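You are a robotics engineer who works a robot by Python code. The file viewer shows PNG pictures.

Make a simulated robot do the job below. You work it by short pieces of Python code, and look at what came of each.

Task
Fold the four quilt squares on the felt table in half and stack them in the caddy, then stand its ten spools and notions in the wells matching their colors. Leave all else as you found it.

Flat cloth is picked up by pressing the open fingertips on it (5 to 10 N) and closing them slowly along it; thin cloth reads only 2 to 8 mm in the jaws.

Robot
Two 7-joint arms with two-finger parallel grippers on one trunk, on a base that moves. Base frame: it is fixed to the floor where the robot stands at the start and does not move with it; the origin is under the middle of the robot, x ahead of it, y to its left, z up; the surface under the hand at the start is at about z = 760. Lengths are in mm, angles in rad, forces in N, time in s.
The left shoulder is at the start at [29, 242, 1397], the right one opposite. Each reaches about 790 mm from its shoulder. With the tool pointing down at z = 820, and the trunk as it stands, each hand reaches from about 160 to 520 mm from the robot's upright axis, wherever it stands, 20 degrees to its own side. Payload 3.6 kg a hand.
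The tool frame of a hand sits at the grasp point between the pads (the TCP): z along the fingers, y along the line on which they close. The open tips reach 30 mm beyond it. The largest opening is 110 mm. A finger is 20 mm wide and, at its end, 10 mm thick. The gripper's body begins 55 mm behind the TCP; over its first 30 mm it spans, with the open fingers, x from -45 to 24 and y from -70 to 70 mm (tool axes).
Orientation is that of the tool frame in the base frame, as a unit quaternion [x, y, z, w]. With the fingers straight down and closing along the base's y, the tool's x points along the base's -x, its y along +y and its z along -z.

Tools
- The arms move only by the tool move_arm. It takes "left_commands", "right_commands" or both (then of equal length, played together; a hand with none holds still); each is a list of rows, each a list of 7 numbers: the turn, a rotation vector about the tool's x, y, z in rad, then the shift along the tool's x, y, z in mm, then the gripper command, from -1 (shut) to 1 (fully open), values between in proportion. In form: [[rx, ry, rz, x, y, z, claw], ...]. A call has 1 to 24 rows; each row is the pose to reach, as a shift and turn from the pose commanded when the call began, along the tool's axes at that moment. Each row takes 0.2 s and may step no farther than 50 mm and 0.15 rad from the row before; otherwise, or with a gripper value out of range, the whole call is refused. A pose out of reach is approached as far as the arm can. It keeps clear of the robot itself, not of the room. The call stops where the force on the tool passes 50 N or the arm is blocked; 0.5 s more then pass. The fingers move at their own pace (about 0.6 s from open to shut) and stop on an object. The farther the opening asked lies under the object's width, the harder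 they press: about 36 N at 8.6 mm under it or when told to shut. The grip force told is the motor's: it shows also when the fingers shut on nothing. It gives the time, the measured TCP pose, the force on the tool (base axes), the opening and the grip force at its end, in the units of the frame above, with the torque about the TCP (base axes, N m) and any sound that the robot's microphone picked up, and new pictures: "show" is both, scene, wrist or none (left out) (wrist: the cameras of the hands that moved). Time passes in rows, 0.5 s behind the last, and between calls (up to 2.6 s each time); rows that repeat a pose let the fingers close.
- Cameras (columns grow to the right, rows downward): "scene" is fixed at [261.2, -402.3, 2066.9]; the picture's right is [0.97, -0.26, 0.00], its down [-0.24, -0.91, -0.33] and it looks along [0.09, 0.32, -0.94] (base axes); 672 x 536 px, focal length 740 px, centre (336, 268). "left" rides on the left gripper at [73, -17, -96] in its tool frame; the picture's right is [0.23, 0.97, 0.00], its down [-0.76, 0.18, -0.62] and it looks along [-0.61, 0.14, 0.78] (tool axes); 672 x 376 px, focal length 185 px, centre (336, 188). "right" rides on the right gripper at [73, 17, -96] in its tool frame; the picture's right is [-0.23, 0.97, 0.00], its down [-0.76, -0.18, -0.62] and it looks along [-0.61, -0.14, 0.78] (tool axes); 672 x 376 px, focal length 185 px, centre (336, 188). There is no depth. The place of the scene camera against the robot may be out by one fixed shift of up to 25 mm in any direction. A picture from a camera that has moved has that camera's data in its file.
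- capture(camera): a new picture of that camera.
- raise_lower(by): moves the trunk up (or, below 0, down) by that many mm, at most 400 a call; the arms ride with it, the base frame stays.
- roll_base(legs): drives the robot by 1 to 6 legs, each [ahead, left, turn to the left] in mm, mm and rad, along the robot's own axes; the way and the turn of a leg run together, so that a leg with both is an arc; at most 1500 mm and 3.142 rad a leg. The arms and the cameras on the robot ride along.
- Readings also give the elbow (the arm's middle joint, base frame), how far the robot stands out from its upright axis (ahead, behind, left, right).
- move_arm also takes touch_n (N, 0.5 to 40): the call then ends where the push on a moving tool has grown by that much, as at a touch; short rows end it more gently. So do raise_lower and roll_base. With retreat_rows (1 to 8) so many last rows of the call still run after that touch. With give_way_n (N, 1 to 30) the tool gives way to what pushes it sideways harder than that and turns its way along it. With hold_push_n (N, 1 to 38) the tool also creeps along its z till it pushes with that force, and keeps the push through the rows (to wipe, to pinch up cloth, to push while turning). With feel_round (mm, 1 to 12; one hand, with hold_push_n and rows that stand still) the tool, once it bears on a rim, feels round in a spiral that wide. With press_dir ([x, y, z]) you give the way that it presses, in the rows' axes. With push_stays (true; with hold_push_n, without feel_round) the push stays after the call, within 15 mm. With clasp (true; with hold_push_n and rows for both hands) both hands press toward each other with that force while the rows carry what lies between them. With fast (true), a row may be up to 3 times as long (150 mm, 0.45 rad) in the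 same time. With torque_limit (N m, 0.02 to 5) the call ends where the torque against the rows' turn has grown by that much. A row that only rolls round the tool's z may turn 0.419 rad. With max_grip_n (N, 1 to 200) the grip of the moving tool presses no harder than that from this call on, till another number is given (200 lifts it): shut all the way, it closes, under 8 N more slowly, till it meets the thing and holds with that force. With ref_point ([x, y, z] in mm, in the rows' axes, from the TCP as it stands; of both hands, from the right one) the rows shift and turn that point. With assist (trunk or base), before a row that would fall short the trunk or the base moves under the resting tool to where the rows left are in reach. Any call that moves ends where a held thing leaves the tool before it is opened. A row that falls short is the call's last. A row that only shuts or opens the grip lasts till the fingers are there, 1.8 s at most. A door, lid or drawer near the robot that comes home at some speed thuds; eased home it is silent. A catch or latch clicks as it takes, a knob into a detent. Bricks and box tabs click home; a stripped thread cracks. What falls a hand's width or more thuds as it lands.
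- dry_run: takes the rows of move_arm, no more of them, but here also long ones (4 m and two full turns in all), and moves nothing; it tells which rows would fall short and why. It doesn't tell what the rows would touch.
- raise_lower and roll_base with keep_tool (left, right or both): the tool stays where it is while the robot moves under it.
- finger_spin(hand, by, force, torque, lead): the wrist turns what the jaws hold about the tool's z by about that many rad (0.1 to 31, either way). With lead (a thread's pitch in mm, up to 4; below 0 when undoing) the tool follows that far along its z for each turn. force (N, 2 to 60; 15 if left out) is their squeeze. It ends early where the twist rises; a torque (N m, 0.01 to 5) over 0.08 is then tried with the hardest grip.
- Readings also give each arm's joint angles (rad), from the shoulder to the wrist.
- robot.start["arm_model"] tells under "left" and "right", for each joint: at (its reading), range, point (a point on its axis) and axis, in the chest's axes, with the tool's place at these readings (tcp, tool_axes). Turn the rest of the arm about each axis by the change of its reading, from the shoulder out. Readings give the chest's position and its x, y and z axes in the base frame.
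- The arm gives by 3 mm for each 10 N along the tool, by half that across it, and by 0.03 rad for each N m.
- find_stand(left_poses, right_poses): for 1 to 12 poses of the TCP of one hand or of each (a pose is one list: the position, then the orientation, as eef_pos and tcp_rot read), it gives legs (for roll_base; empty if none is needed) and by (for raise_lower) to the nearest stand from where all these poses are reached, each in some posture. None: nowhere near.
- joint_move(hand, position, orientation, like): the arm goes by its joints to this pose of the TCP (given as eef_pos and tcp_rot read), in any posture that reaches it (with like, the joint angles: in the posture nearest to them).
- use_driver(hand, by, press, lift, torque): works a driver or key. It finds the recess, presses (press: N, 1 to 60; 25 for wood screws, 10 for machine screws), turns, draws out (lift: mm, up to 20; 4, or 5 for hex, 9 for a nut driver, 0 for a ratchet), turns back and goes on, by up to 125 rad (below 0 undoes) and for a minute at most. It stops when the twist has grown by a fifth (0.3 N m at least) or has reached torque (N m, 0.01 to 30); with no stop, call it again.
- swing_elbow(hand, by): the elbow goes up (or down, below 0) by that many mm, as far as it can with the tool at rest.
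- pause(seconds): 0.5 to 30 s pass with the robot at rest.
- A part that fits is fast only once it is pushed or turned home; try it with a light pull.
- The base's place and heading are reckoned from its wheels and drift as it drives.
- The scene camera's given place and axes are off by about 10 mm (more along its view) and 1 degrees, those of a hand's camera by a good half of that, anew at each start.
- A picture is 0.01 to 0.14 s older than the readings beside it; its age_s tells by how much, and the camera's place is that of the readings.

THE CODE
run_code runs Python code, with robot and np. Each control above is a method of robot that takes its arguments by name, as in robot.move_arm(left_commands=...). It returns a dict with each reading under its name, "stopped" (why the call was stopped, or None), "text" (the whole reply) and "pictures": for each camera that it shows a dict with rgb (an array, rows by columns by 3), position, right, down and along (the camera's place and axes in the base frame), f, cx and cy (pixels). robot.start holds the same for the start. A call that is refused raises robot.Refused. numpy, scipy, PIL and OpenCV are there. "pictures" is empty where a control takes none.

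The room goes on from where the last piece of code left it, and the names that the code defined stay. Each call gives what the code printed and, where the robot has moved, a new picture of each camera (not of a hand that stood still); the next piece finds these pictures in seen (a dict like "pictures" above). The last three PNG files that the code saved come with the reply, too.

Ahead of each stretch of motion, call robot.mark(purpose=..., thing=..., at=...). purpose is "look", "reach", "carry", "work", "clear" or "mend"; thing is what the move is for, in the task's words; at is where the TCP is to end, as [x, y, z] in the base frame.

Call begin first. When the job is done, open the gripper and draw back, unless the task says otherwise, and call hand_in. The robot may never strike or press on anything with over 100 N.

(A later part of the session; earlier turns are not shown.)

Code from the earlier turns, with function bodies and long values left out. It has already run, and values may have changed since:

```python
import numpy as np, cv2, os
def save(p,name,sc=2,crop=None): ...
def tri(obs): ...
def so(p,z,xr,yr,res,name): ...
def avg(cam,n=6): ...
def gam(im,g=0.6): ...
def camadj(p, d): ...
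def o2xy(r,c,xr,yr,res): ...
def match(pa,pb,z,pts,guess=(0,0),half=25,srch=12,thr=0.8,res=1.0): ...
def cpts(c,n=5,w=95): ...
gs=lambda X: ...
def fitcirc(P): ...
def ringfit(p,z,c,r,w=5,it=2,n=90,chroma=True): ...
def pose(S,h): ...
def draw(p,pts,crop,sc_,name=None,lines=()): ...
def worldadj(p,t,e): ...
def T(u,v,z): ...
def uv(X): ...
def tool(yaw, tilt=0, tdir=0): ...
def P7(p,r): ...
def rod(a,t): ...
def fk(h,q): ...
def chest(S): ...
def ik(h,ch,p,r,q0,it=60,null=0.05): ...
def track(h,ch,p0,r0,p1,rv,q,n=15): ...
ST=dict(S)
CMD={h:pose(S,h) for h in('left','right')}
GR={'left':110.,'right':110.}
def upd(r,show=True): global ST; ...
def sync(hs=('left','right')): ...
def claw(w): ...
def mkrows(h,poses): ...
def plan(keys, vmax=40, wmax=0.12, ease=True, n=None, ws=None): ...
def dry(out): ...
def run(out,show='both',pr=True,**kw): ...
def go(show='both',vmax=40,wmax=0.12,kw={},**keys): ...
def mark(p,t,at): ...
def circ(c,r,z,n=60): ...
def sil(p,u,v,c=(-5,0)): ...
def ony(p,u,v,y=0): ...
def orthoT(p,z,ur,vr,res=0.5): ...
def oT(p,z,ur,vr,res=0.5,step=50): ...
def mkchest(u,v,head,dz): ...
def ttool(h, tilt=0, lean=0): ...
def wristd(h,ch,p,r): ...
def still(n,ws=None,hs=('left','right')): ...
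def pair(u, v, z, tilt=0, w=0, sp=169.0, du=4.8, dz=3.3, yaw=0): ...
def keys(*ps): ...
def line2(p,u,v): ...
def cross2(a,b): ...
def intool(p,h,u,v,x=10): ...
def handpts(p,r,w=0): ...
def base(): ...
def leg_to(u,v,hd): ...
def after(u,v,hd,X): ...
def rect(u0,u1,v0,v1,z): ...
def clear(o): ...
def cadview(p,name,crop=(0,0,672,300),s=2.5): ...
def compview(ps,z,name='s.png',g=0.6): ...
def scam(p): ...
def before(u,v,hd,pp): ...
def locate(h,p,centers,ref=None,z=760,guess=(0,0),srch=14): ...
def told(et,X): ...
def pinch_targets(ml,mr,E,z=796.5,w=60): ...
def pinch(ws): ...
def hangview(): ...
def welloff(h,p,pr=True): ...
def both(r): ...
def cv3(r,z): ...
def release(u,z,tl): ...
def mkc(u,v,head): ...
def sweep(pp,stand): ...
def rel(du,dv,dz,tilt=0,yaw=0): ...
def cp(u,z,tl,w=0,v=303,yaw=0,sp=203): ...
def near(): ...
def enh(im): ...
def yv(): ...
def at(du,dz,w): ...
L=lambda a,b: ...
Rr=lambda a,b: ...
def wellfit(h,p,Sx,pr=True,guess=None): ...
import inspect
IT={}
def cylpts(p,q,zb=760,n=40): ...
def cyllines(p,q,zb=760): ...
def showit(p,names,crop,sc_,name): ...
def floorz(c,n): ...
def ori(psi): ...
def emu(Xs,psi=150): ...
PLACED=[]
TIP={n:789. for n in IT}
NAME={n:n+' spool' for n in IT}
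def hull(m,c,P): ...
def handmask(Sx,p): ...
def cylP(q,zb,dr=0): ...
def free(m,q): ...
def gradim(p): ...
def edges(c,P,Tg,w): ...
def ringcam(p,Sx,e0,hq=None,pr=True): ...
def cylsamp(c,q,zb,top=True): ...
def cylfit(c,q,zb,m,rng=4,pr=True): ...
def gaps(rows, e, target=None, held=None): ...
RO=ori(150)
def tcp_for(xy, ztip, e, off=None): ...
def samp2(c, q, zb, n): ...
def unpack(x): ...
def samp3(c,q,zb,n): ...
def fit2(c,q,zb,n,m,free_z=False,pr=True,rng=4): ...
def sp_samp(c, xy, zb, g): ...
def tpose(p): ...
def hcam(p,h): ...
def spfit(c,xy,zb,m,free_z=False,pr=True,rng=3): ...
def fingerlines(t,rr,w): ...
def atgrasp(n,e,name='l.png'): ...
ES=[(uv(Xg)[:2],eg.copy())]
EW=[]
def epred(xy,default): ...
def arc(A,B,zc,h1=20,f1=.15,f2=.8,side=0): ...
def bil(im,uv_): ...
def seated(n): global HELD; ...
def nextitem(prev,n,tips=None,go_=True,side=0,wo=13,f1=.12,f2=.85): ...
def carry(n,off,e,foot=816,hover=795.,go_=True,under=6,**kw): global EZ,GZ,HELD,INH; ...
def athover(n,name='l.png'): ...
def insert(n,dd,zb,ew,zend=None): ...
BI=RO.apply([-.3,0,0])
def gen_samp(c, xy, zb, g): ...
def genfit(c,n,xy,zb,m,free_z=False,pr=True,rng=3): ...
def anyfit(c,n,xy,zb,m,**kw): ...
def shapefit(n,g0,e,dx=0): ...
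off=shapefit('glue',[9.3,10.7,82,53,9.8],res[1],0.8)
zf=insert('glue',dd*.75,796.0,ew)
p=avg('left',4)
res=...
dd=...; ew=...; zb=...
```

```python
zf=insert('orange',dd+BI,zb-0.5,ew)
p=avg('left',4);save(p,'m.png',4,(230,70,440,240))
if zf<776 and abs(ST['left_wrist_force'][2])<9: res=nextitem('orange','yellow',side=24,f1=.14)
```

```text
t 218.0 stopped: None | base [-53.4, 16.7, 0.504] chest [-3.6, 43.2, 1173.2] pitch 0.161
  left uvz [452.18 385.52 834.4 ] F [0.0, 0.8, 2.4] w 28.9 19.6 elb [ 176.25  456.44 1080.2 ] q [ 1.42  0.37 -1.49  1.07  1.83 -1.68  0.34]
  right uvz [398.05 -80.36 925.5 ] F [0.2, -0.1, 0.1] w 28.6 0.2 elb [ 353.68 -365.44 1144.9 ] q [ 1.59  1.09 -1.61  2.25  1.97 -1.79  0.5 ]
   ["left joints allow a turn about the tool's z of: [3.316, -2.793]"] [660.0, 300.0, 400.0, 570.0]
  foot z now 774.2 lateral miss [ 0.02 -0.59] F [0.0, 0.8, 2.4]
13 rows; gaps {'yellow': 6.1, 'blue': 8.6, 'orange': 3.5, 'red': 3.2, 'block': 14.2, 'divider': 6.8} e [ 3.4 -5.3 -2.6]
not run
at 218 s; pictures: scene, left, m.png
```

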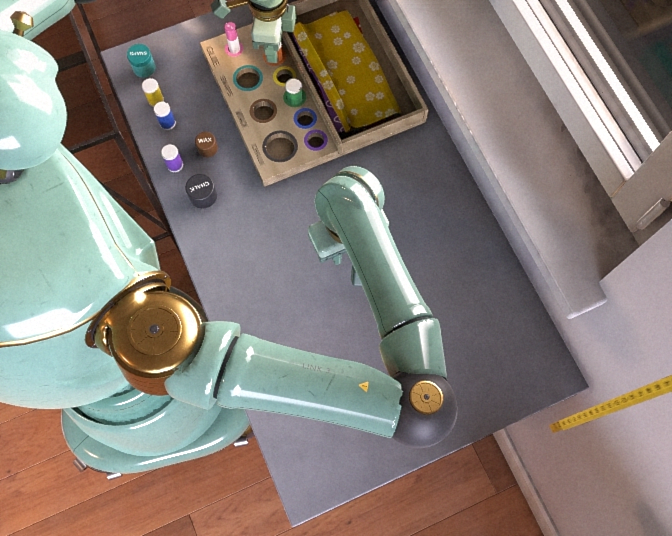

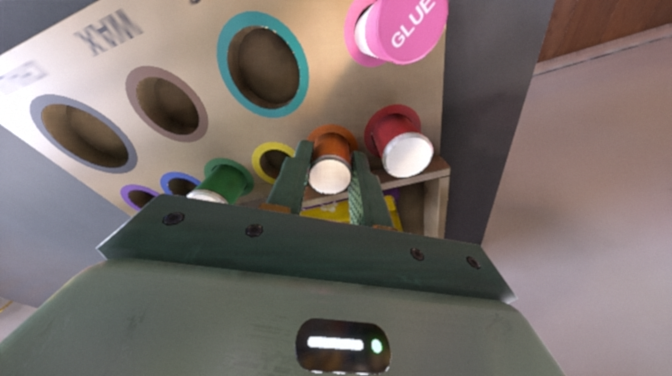

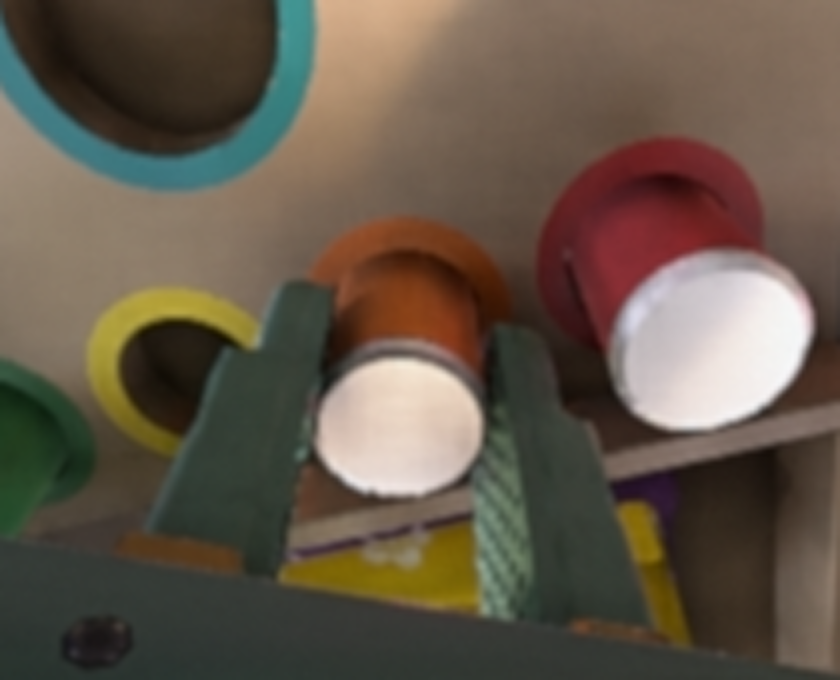

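```python
def nextitem(prev,n,tips=None,go_=True,side=0,wo=13,f1=.12,f2=.85):
    seated(prev);e=epred(IT[n],None);A=CMD['left'][0].copy();w0=2*IT[prev][3]+6.5;w1=2*IT[n][3]+wo
    Xg=tcp_for(IT[n],TIP[n],e);up=A.copy();up[2]=IT[prev][2]+7+32.3;Xa=Xg.copy();Xa[2]=IT[n][2]+8+32.3
    zc=(tips or max(IT[prev][2],IT[n][2],827)+22)+32.3;ks=arc(up,Xa,zc,0,f1,f2,side)[1:]
    old=GR['left'];GR['left']=w0
    kk=[(up,RO,w0),(ks[0],RO,w0),(ks[1],RO,w1),(ks[2],RO,w1),(Xa,RO,w1),(Xg,RO,w1)]
    for vm in(36,32,28,25,22):
        o=plan({'left':kk},vmax=vm);g=gaps(o['left'],e);gw=gaps(o['left'],EW[-1][1]);g={k_:v_ for k_,v_ in g.items() if k_ not in PLACED+['block','divider']}|{k_:v_ for k_,v_ in gw.items() if k_ in PLACED+['block','divider']}
        if g.get(prev,9)>=2 and g.get(n,9)>=4.5: break
    GR['left']=old
    o={'left':[(A,CMD['left'][1],w0)]+o['left']};print(len(o['left']),'rows; gaps',g,'e',np.round(uv(e[:3]),1))
    if not go_ or min(v_ for k_,v_ in g.items() if k_ not in(prev,'block'))<3 or g.get(prev,9)<1.8 or g.get('block',9)<1.5 or 'every row' not in dry(o)['text']: print('not run');return None
    mark('reach',NAME[n],Xg);run(o,show='none');off,e2=atgrasp(n,e);ES.append((uv(Xg)[:2],e2.copy()));return off,e2
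res=nextitem('orange','yellow',side=20,f1=.14)
```

```text
13 rows; gaps {'yellow': 6.5, 'blue': 9.1, 'orange': 3.0, 'glue': 19.4, 'red': 4.2, 'block': 14.3, 'divider': 7.0} e [ 3.4 -5.3 -2.6]
every row is in reach
t 221.3 stopped: None | base [-53.4, 16.7, 0.504] chest [-3.6, 43.3, 1173.1] pitch 0.161
  left uvz [208.6 404.8 821.1] F [-0.1, -0.1, 0.2] w 42.8 0.1 elb [ -12.84  574.96 1092.  ] q [ 1.26  1.08 -1.59  2.14  1.61 -1.58  0.69]
  right uvz [398.06 -80.26 925.5 ] F [0.0, -0.1, 0.3] w 28.6 0.0 elb [ 353.68 -365.44 1144.9 ] q [ 1.59  1.09 -1.61  2.25  1.97 -1.79  0.5 ]
   ["left joints allow a turn about the tool's z of: [3.665, -2.269]"] [450.0, 300.0, 570.0, 570.0]
  fit n [20 18  0 19 20] med px 0.22 dz 0.0
  foot in tool [-0.09 -0.31 58.5 ] true-told [ 4.28 -4.64 -2.6 ]
at 221 s; pictures: scene, left, l.png
```

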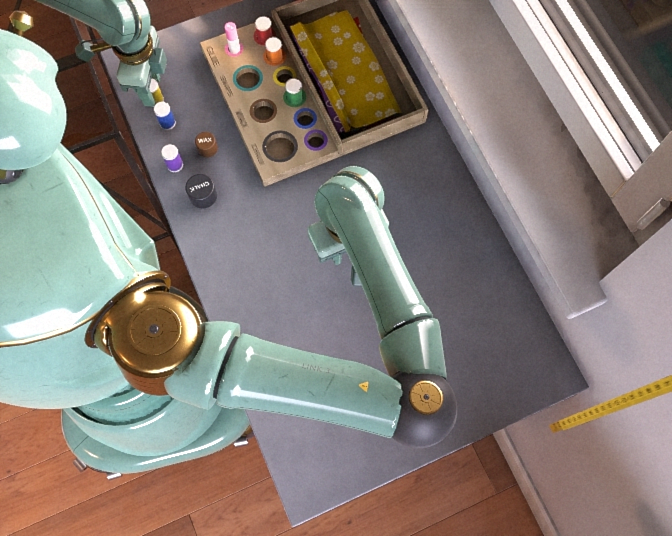

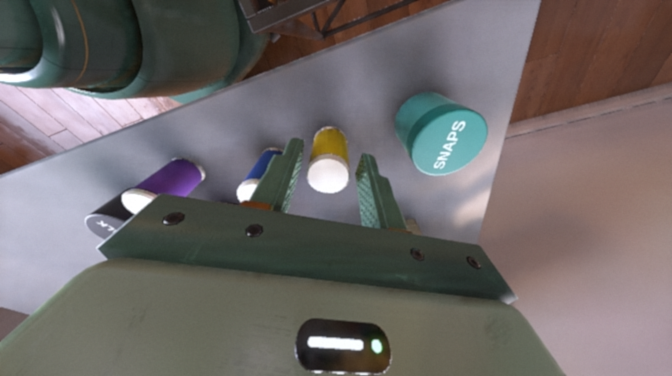

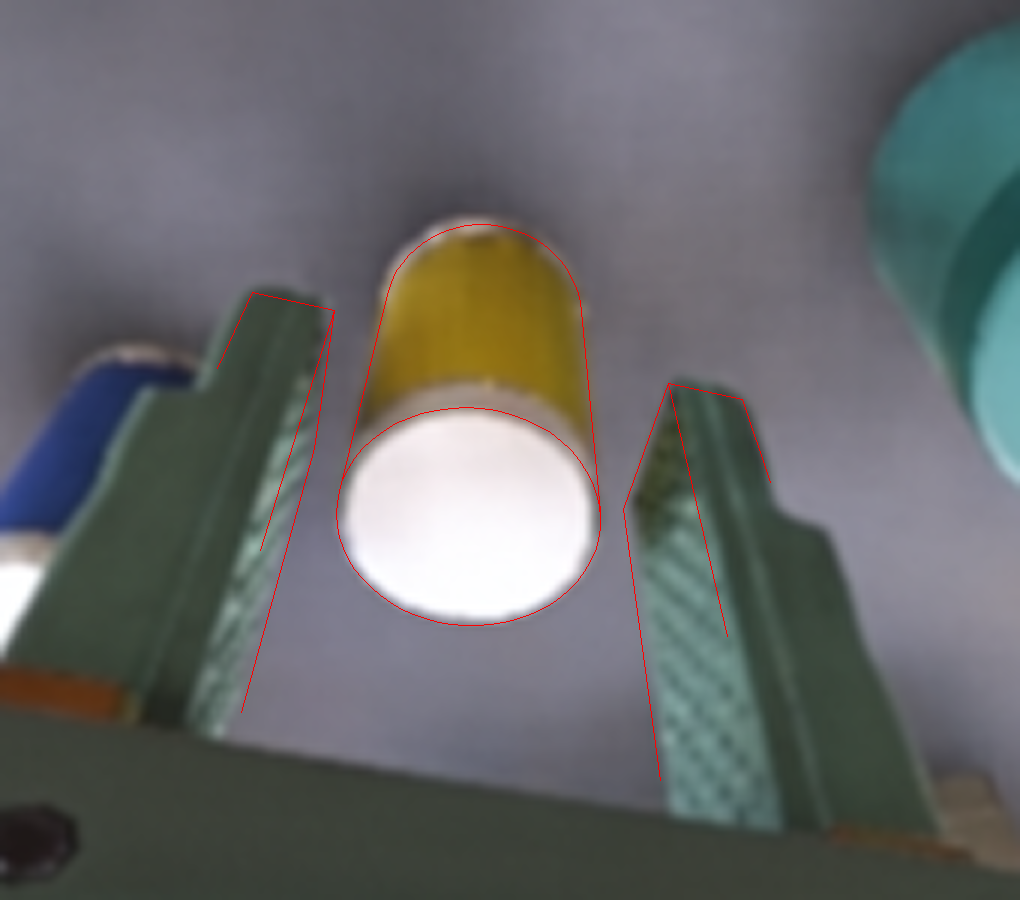

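```python
if carry('yellow',*res,foot=812,h1=22,f1=.14,f2=.75): dd,zb,ew=athover('yellow')
```

```text
12 rows; gaps {'green': 10.5, 'blue': 13.2, 'orange': 5.0, 'block': 4.1, 'divider': 14.6}
every row is in reach
t 224.3 stopped: None | base [-53.4, 16.7, 0.504] chest [-3.4, 43.3, 1173.1] pitch 0.161
  left uvz [452.34 335.67 856.  ] F [-0.2, -0.4, -0.1] w 28.6 17.8 elb [ 186.45  444.64 1087.1 ] q [ 1.45  0.32 -1.49  1.16  1.87 -1.75  0.5 ]
  right uvz [398.16 -80.27 925.3 ] F [-0.1, 0.1, 0.1] w 28.6 0.0 elb [ 353.68 -365.44 1144.9 ] q [ 1.59  1.09 -1.61  2.25  1.97 -1.79  0.5 ]
   ["left joints allow a turn about the tool's z of: [3.491, -2.618]"] [640.0, 300.0, 380.0, 570.0]
rings: n 418 true-told [ 2.88 -6.05 -2.13] mrad [-3.6  0.5 -4.2] med px 0.15
  fit n [16 14  0  5 15] med px 0.14 dz 0.6
  foot z 796.0 foot in tool [-0.11  1.   57.89] expected [-0.09  0.9 ] well-foot (u,v) [0.05 0.74] | reached-cmd [ 0.32 -0.54 -0.1 ] tilt mrad [-9.3  2.5 -6.6]
at 224 s; pictures: scene, left, l.png
```

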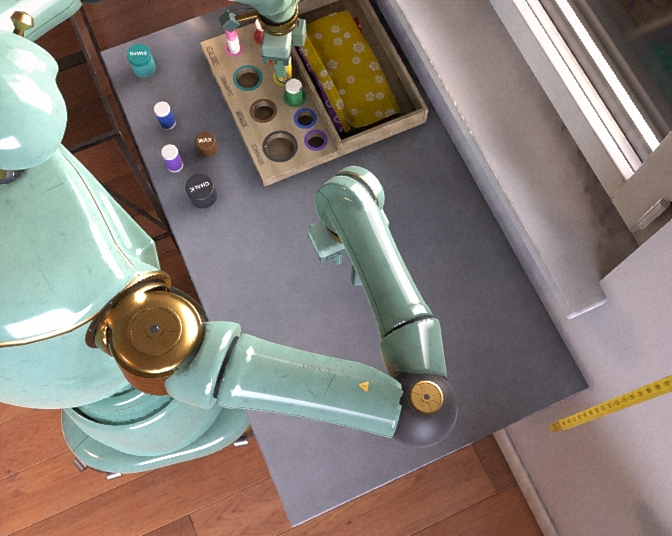

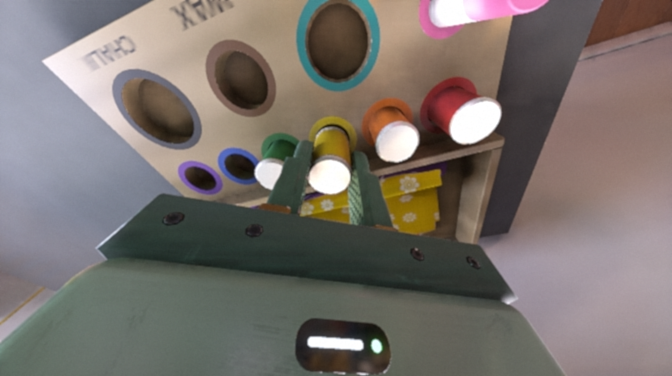

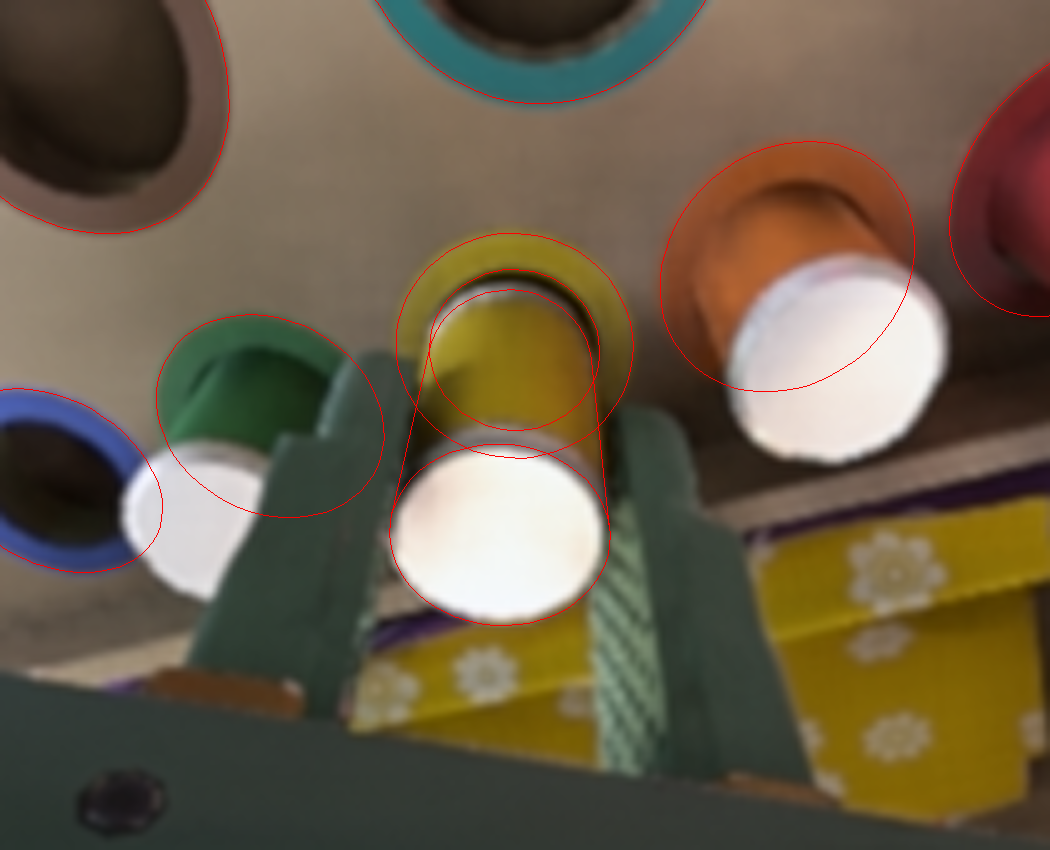

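```python
zf=insert('yellow',dd+BI,zb-0.4,ew)
p=avg('left',4);save(p,'m.png',4,(230,70,440,240))
if zf<776 and abs(ST['left_wrist_force'][2])<9: res=nextitem('yellow','blue')
```

```text
t 226.0 stopped: None | base [-53.4, 16.7, 0.504] chest [-3.7, 43.0, 1173.2] pitch 0.161
  left uvz [453.01 336.78 834.9 ] F [0.2, -0.6, 3.3] w 28.6 18.2 elb [ 186.94  439.71 1076.1 ] q [ 1.41  0.3  -1.49  1.11  1.82 -1.71  0.46]
  right uvz [398.04 -80.46 925.5 ] F [0.0, 0.0, 0.3] w 28.6 0.2 elb [ 353.68 -365.44 1144.9 ] q [ 1.59  1.09 -1.61  2.25  1.97 -1.79  0.5 ]
   ["left joints allow a turn about the tool's z of: [3.491, -2.618]"] [640.0, 300.0, 380.0, 570.0]
  foot z now 774.5 lateral miss [0.36 0.53] F [0.2, -0.6, 3.3]
13 rows; gaps {'blue': 6.4, 'green': 4.1, 'yellow': 2.8, 'orange': 3.7, 'block': 14.6, 'divider': 7.3} e [ 3.7 -5.1 -2.6]
every row is in reach
t 229.2 stopped: None | base [-53.4, 16.7, 0.504] chest [-4.1, 42.9, 1174.7] pitch 0.160
  left uvz [211.68 348.66 820.9 ] F [-0.4, -0.1, 0.1] w 42.5 0.1 elb [  28.79  561.77 1081.9 ] q [ 1.29  0.94 -1.66  2.19  1.58 -1.64  0.92]
  right uvz [397.97 -80.24 925.5 ] F [0.1, 0.1, 0.2] w 28.6 0.0 elb [ 353.6  -365.32 1146.1 ] q [ 1.58  1.09 -1.61  2.25  1.96 -1.79  0.5 ]
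   ["left joints allow a turn about the tool's z of: [3.84, -2.094]"] [450.0, 300.0, 540.0, 570.0]
  fit n [20 19  0 19 20] med px 0.15 dz -0.0
  foot in tool [-0.46 -0.23 58.33] true-told [ 4.23 -4.73 -2.57]
at 229 s; pictures: scene, left, m.png, l.png
```

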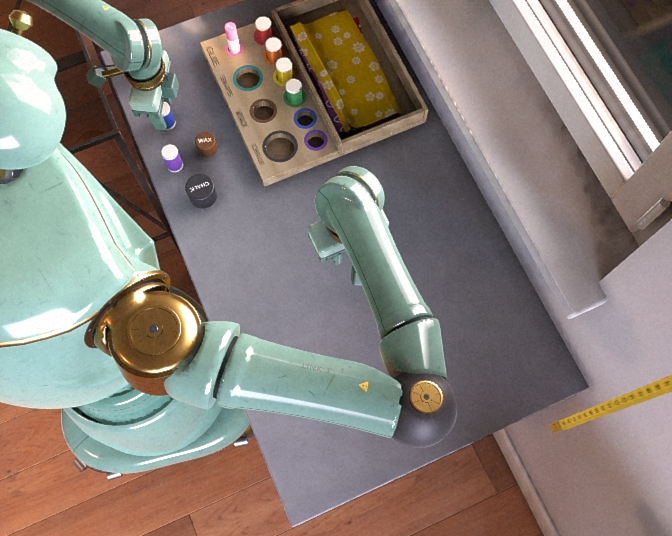

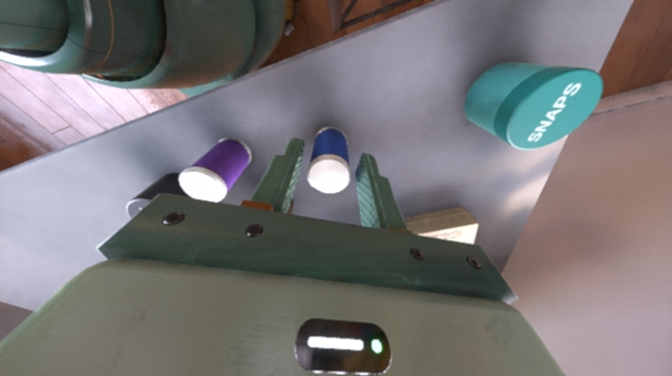

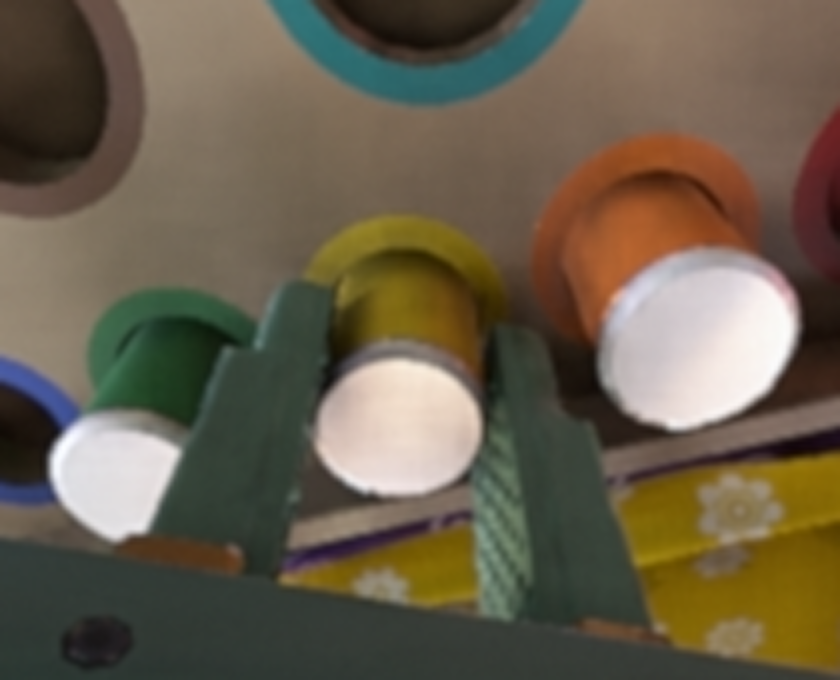

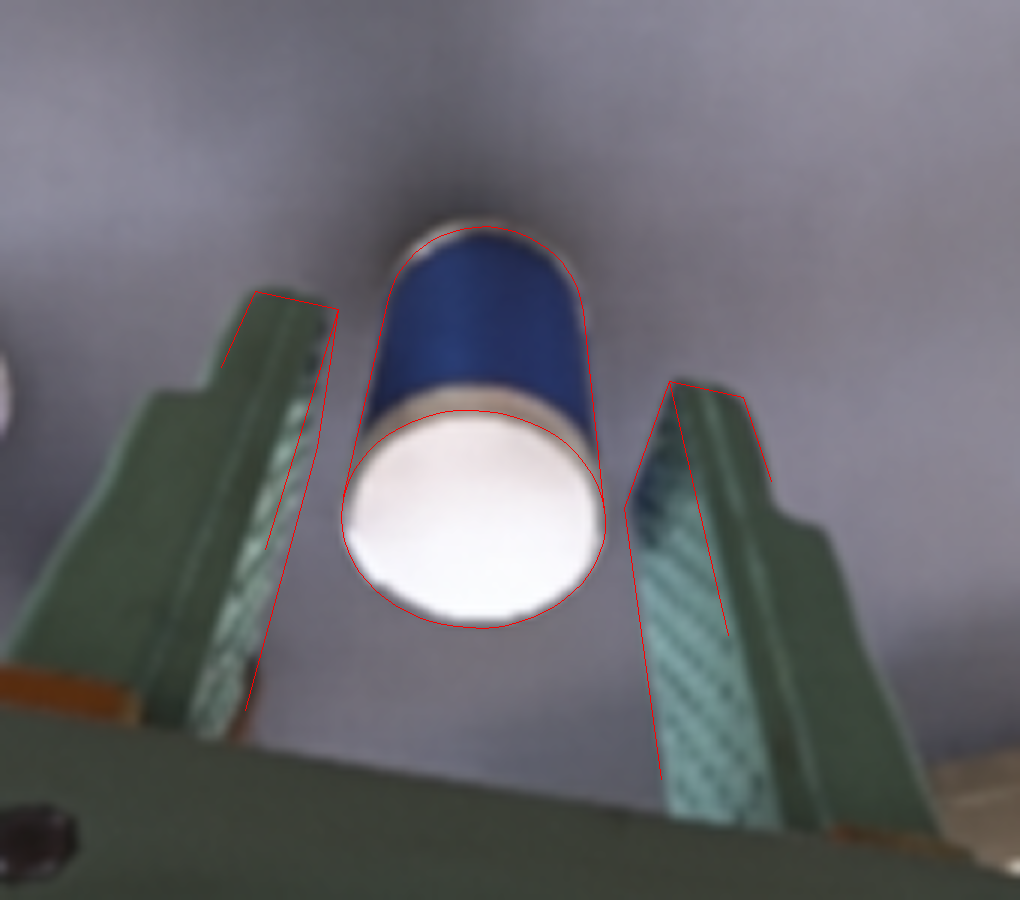

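```python
if carry('blue',*res,foot=812,h1=22,f1=.14,f2=.75,side=-10): dd,zb,ew=athover('blue')
```

```text
12 rows; gaps {'green': 4.3, 'block': 3.9, 'divider': 14.7}
every row is in reach
t 232.4 stopped: None | base [-53.4, 16.7, 0.504] chest [-3.8, 42.8, 1174.7] pitch 0.160
  left uvz [450.81 236.44 855.4 ] F [-0.2, -0.3, -0.1] w 28.6 17.7 elb [ 211.82  396.44 1087.1 ] q [ 1.45  0.14 -1.55  1.18  1.86 -1.75  0.7 ]
  right uvz [398.16 -80.27 925.3 ] F [0.1, -0.1, 0.2] w 28.6 0.1 elb [ 353.6  -365.32 1146.1 ] q [ 1.58  1.09 -1.61  2.25  1.96 -1.79  0.5 ]
   ["left joints allow a turn about the tool's z of: [3.665, -2.793]"] [600.0, 300.0, 320.0, 570.0]
rings: n 305 true-told [ 2.85 -6.32 -2.07] mrad [-2.8 -2.2 -4.6] med px 0.15
  fit n [16 14  0  4 15] med px 0.11 dz 0.4
  foot z 795.4 foot in tool [-1.29  0.54 57.93] expected [-0.46  0.9 ] well-foot (u,v) [0.24 0.8 ] | reached-cmd [-1.13  0.08 -0.5 ] tilt mrad [ 0.3 -5.4 -7. ]
at 232 s; pictures: scene, left, l.png
```

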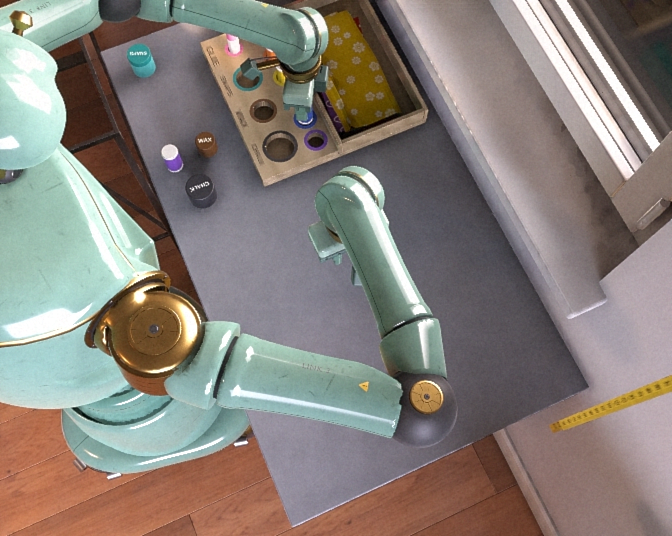

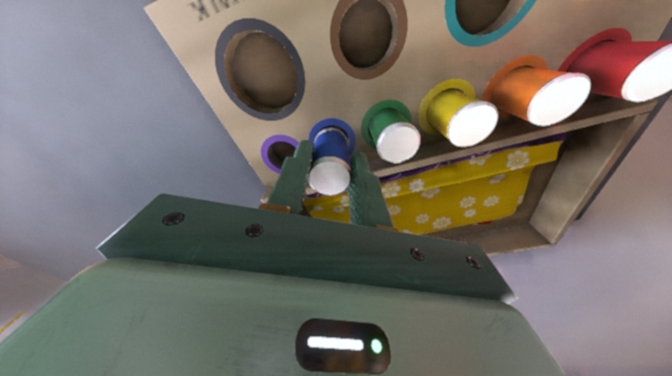

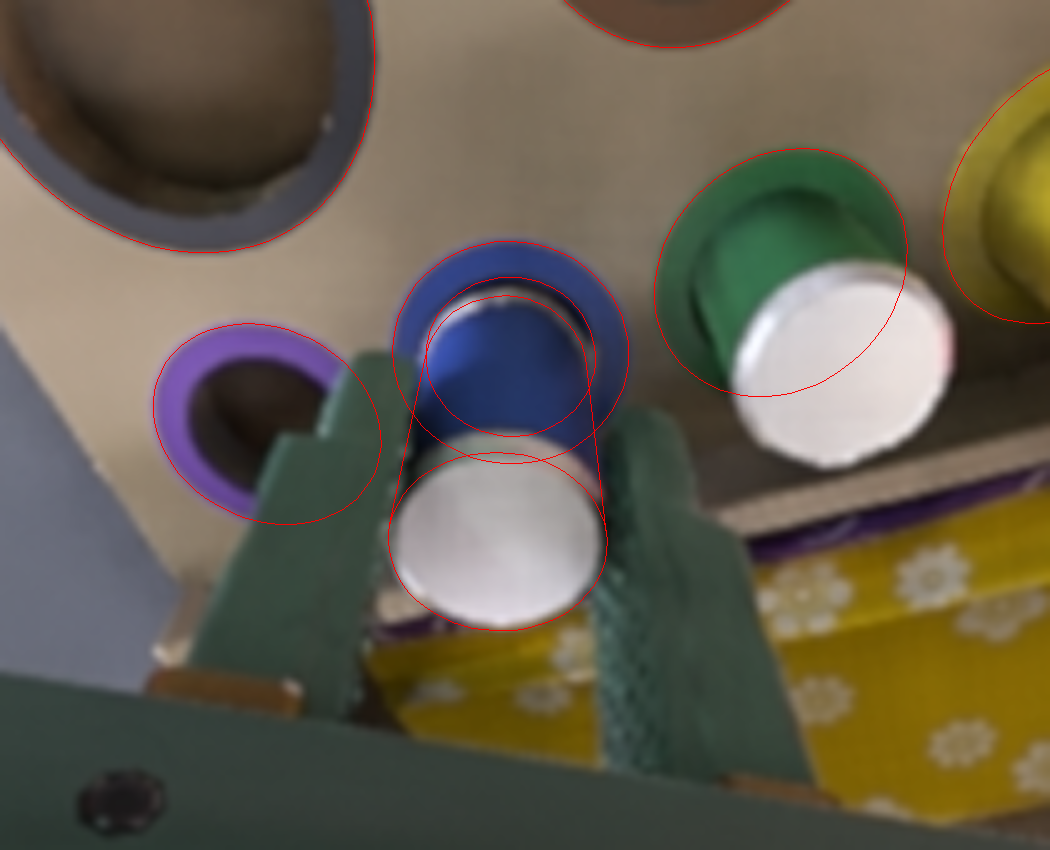

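```python
zf=insert('blue',dd+BI,zb-0.3,ew)
p=avg('left',4);save(p,'m.png',4,(230,70,440,240))
if zf<776 and abs(ST['left_wrist_force'][2])<9: res=nextitem('blue','purple')
```

```text
t 234.0 stopped: None | base [-53.4, 16.7, 0.504] chest [-3.9, 42.7, 1174.8] pitch 0.160
  left uvz [452.01 237.68 834.7 ] F [0.1, 0.1, 2.8] w 28.6 17.7 elb [ 211.04  390.49 1076.  ] q [ 1.42  0.13 -1.55  1.13  1.81 -1.71  0.66]
  right uvz [398.05 -80.36 925.5 ] F [0.4, 0.1, 0.2] w 28.6 0.0 elb [ 353.6  -365.32 1146.1 ] q [ 1.58  1.09 -1.61  2.25  1.96 -1.79  0.5 ]
   ["left joints allow a turn about the tool's z of: [3.665, -2.443]"] [610.0, 300.0, 320.0, 570.0]
  foot z now 774.4 lateral miss [0.69 0.59] F [0.1, 0.1, 2.8]
14 rows; gaps {'purple': 6.5, 'green': 2.8, 'blue': 3.0, 'block': 14.4, 'divider': 8.6} e [ 3.6 -5.1 -2.5]
not run
at 234 s; pictures: scene, left, m.png
```

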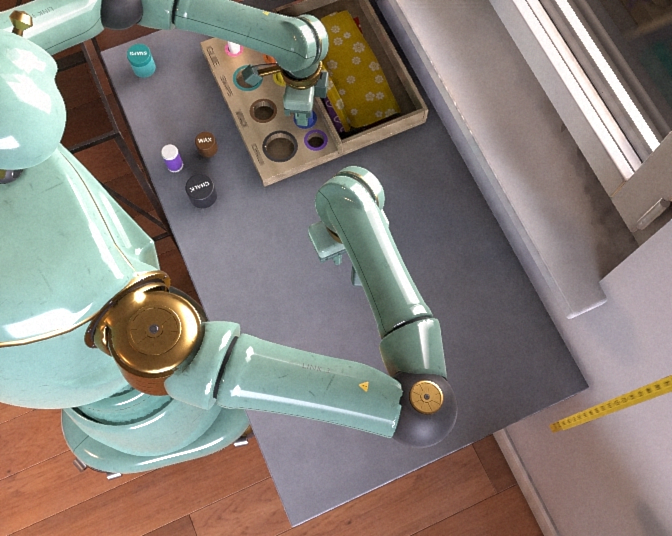

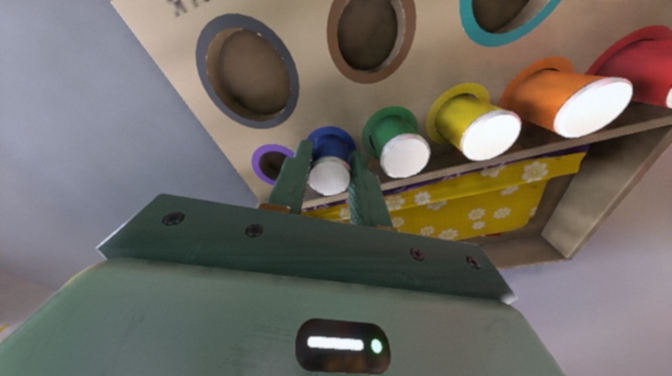

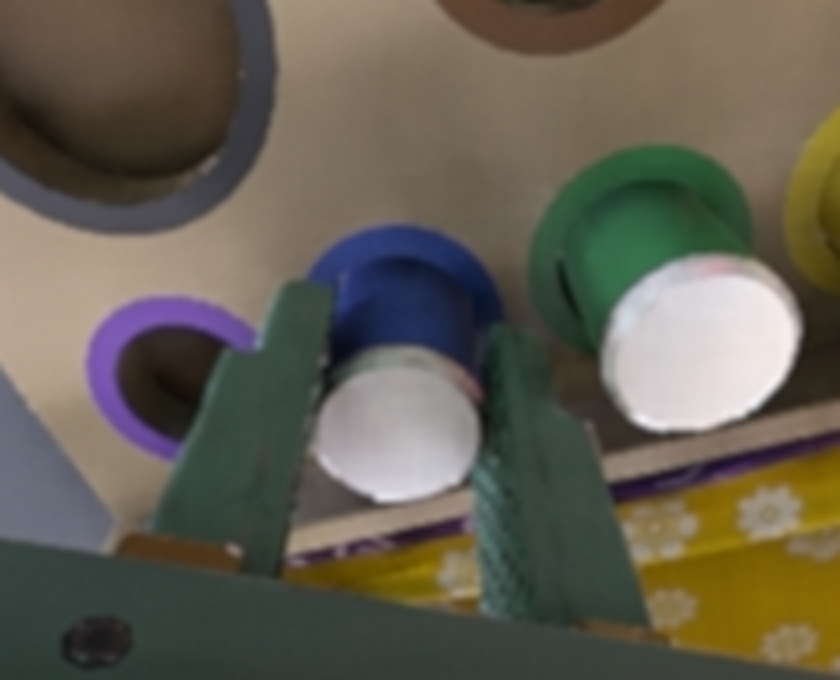

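```python
src=inspect.getsource(nextitem).replace("not in(prev,'block'))<3 ","not in(prev,'block'))<2.5 ");exec(src)
res=nextitem('blue','purple')
```

```text
14 rows; gaps {'purple': 6.5, 'green': 2.8, 'blue': 3.0, 'block': 14.4, 'divider': 8.6} e [ 3.6 -5.1 -2.5]
every row is in reach
t 237.5 stopped: None | base [-53.4, 16.7, 0.504] chest [-3.7, 42.9, 1174.1] pitch 0.160
  left uvz [195.01 257.81 821.3 ] F [0.0, -0.3, 0.1] w 42.5 0.0 elb [  95.07  523.75 1063.9 ] q [ 1.33  0.69 -1.77  2.28  1.57 -1.74  1.31]
  right uvz [398.15 -80.37 925.4 ] F [0.3, -0.1, 0.2] w 28.6 0.0 elb [ 353.6  -365.32 1146.1 ] q [ 1.58  1.09 -1.61  2.25  1.97 -1.79  0.5 ]
   ["left joints allow a turn about the tool's z of: [4.189, -1.571]"] [450.0, 300.0, 480.0, 570.0]
  fit n [20 18  0 18 20] med px 0.14 dz 0.0
  foot in tool [ 0.63  0.69 58.8 ] true-told [ 4.15 -4.45 -2.5 ]
at 237 s; pictures: scene, left, l.png
```

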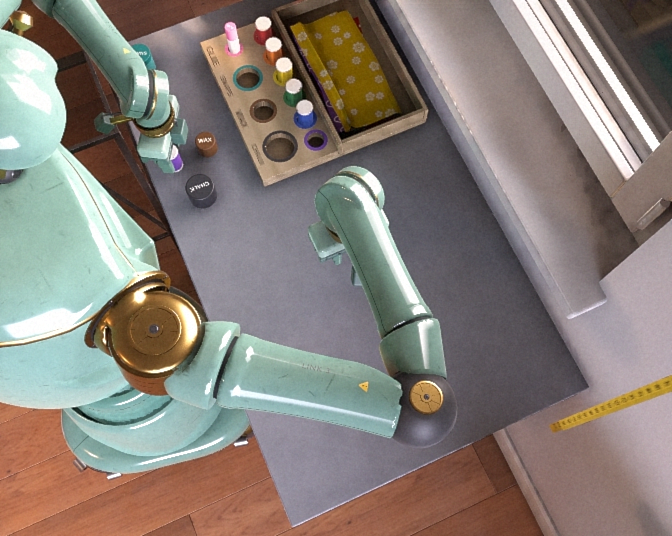

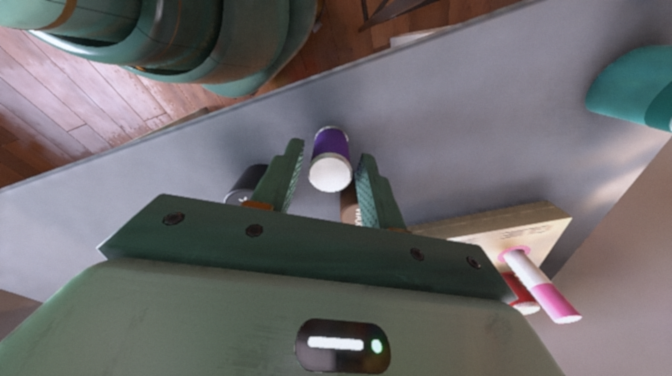

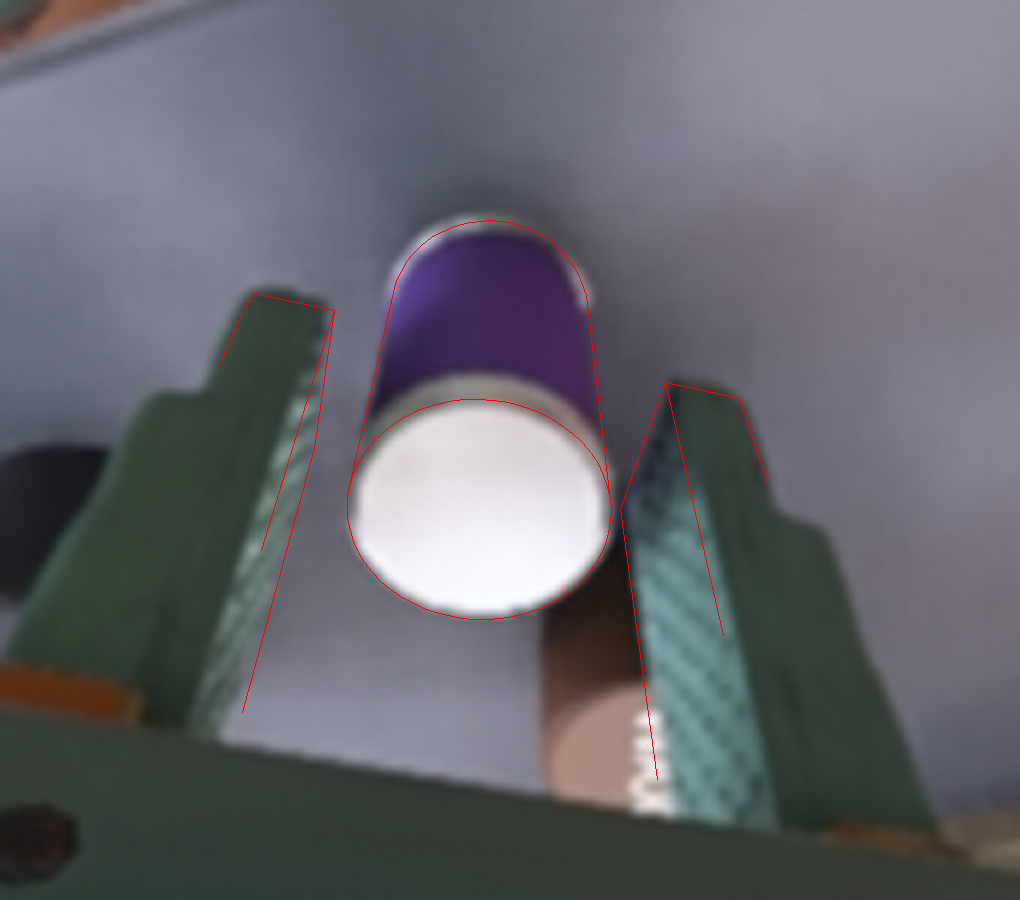

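```python
if carry('purple',*res,foot=814,h1=26,f1=.11,f2=.75,side=-6): dd,zb,ew=athover('purple')
```

```text
13 rows; gaps {'blue': 5.7, 'wax': 18.5, 'block': 4.4, 'divider': 14.0}
every row is in reach
t 240.7 stopped: None | base [-53.4, 16.7, 0.504] chest [-3.9, 42.9, 1174.6] pitch 0.160
  left uvz [453.17 185.66 857.  ] F [-0.3, -0.4, -0.1] w 28.6 18.5 elb [ 225.66  359.94 1084.9 ] q [ 1.45  0.02 -1.55  1.12  1.85 -1.77  0.78]
  right uvz [398.16 -80.27 925.4 ] F [0.2, 0.0, 0.1] w 28.6 0.1 elb [ 353.6  -365.32 1146.1 ] q [ 1.58  1.09 -1.61  2.25  1.96 -1.79  0.5 ]
   ["left joints allow a turn about the tool's z of: [3.84, -2.269]"] [590.0, 300.0, 300.0, 570.0]
rings: n 237 true-told [ 1.66 -6.26 -2.1 ] mrad [-3.4 -1.2 -6.1] med px 0.13
  fit n [16 15  0  6 15] med px 0.23 dz 0.3
  foot z 796.5 foot in tool [ 0.64  0.86 58.45] expected [0.63 0.9 ] well-foot (u,v) [0.89 0.45] | reached-cmd [ 0.42 -0.18  0.7 ] tilt mrad [-2.7  0.7 -4.6]
at 241 s; pictures: scene, left, l.png
```

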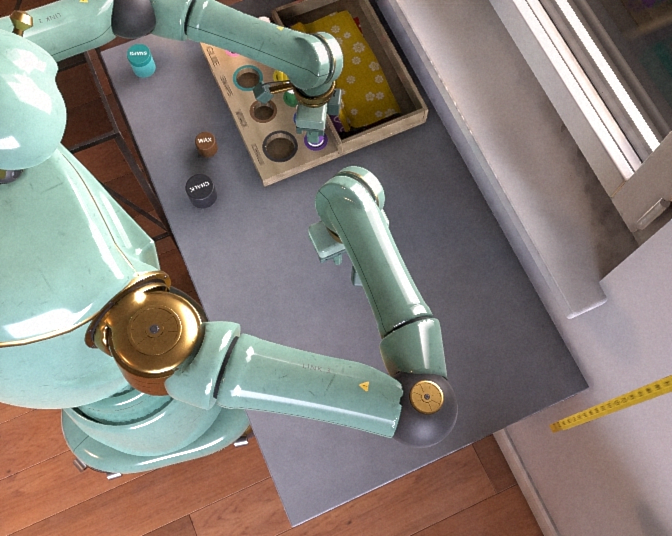

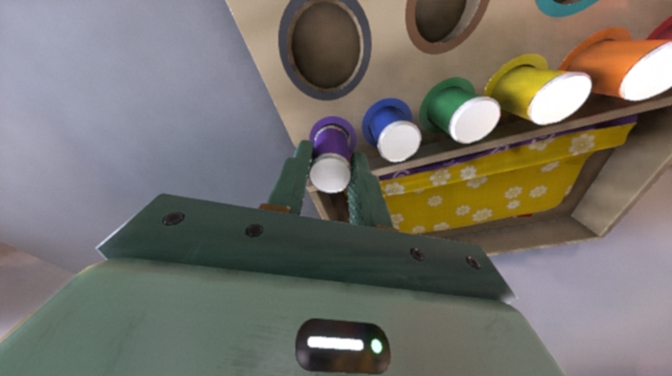

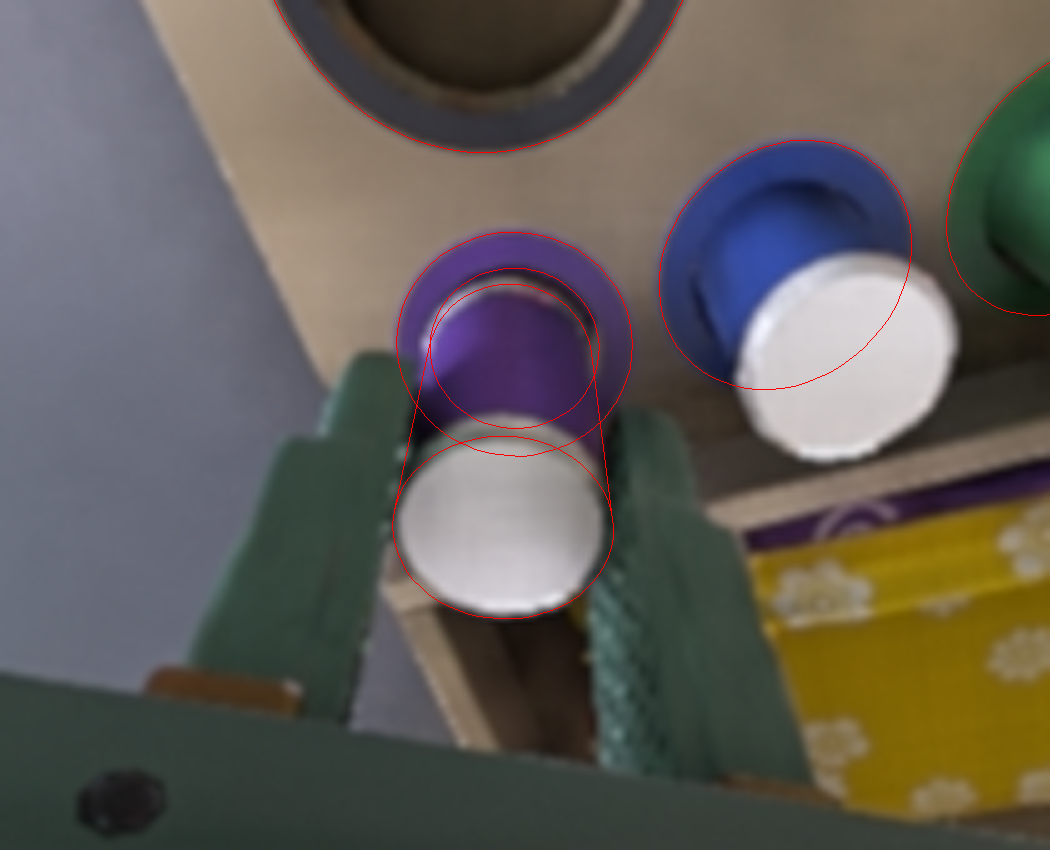

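```python
zf=insert('purple',dd+BI,zb-0.3,ew)
p=avg('left',4);save(p,'m.png',4,(230,70,440,240))
if zf<776 and abs(ST['left_wrist_force'][2])<9: res=nextitem('purple','chalk',tips=846,wo=14)
```

```text
t 242.9 stopped: stopped in row 7 (left hand): the force on the tool changed by as much as was asked; the commanded pose now lies on the row's line, as far along as the tool got | base [-53.4, 16.7, 0.504] chest [-4.1, 42.8, 1174.6] pitch 0.160
  left uvz [454.51 185.87 835.9 ] F [-1.3, -0.1, 2.3] w 28.6 19.3 elb [ 223.44  352.39 1073.8 ] q [ 1.41  0.   -1.55  1.07  1.81 -1.73  0.73]
  right uvz [398.05 -80.36 925.4 ] F [0.3, -0.1, 0.2] w 28.6 0.0 elb [ 353.6  -365.32 1146.1 ] q [ 1.58  1.09 -1.61  2.25  1.96 -1.79  0.5 ]
   ["left joints allow a turn about the tool's z of: [3.665, -2.269]", "stopped in row 7 (left hand): the force on the tool changed by as much as was asked; the commanded pose now lies on the row's line, as far along as the tool got"] [590.0, 300.0, 300.0, 570.0]
  foot z now 775.1 lateral miss [ 0.2  -0.09] F [-1.3, -0.1, 2.3]
13 rows; gaps {'chalk': 6.8, 'blue': 4.6, 'purple': 3.0, 'block': 16.7, 'divider': 6.8} e [ 3.  -5.1 -2.4]
every row is in reach
t 245.9 stopped: None | base [-53.4, 16.7, 0.504] chest [-3.9, 42.9, 1174.3] pitch 0.160
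  left uvz [220.75 179.14 812.6 ] F [0.0, -0.1, -0.1] w 64.9 0.0 elb [ 161.28  458.44 1050.9 ] q [ 1.34  0.39 -1.81  2.12  1.59 -1.75  1.47]
  right uvz [398.15 -80.37 925.4 ] F [0.2, 0.0, 0.0] w 28.6 0.0 elb [ 353.6  -365.32 1146.1 ] q [ 1.58  1.09 -1.61  2.25  1.96 -1.79  0.5 ]
   ["left joints allow a turn about the tool's z of: [4.363, -1.396]"] [450.0, 300.0, 400.0, 570.0]
  fit chalk n [20  0 18 13 10] med px 0.30 dz -0.0
  foot in tool [ 0.77 -0.14 50.17] true-told [ 4.12 -5.24 -2.42]
at 246 s; pictures: scene, left, m.png, l.png
```

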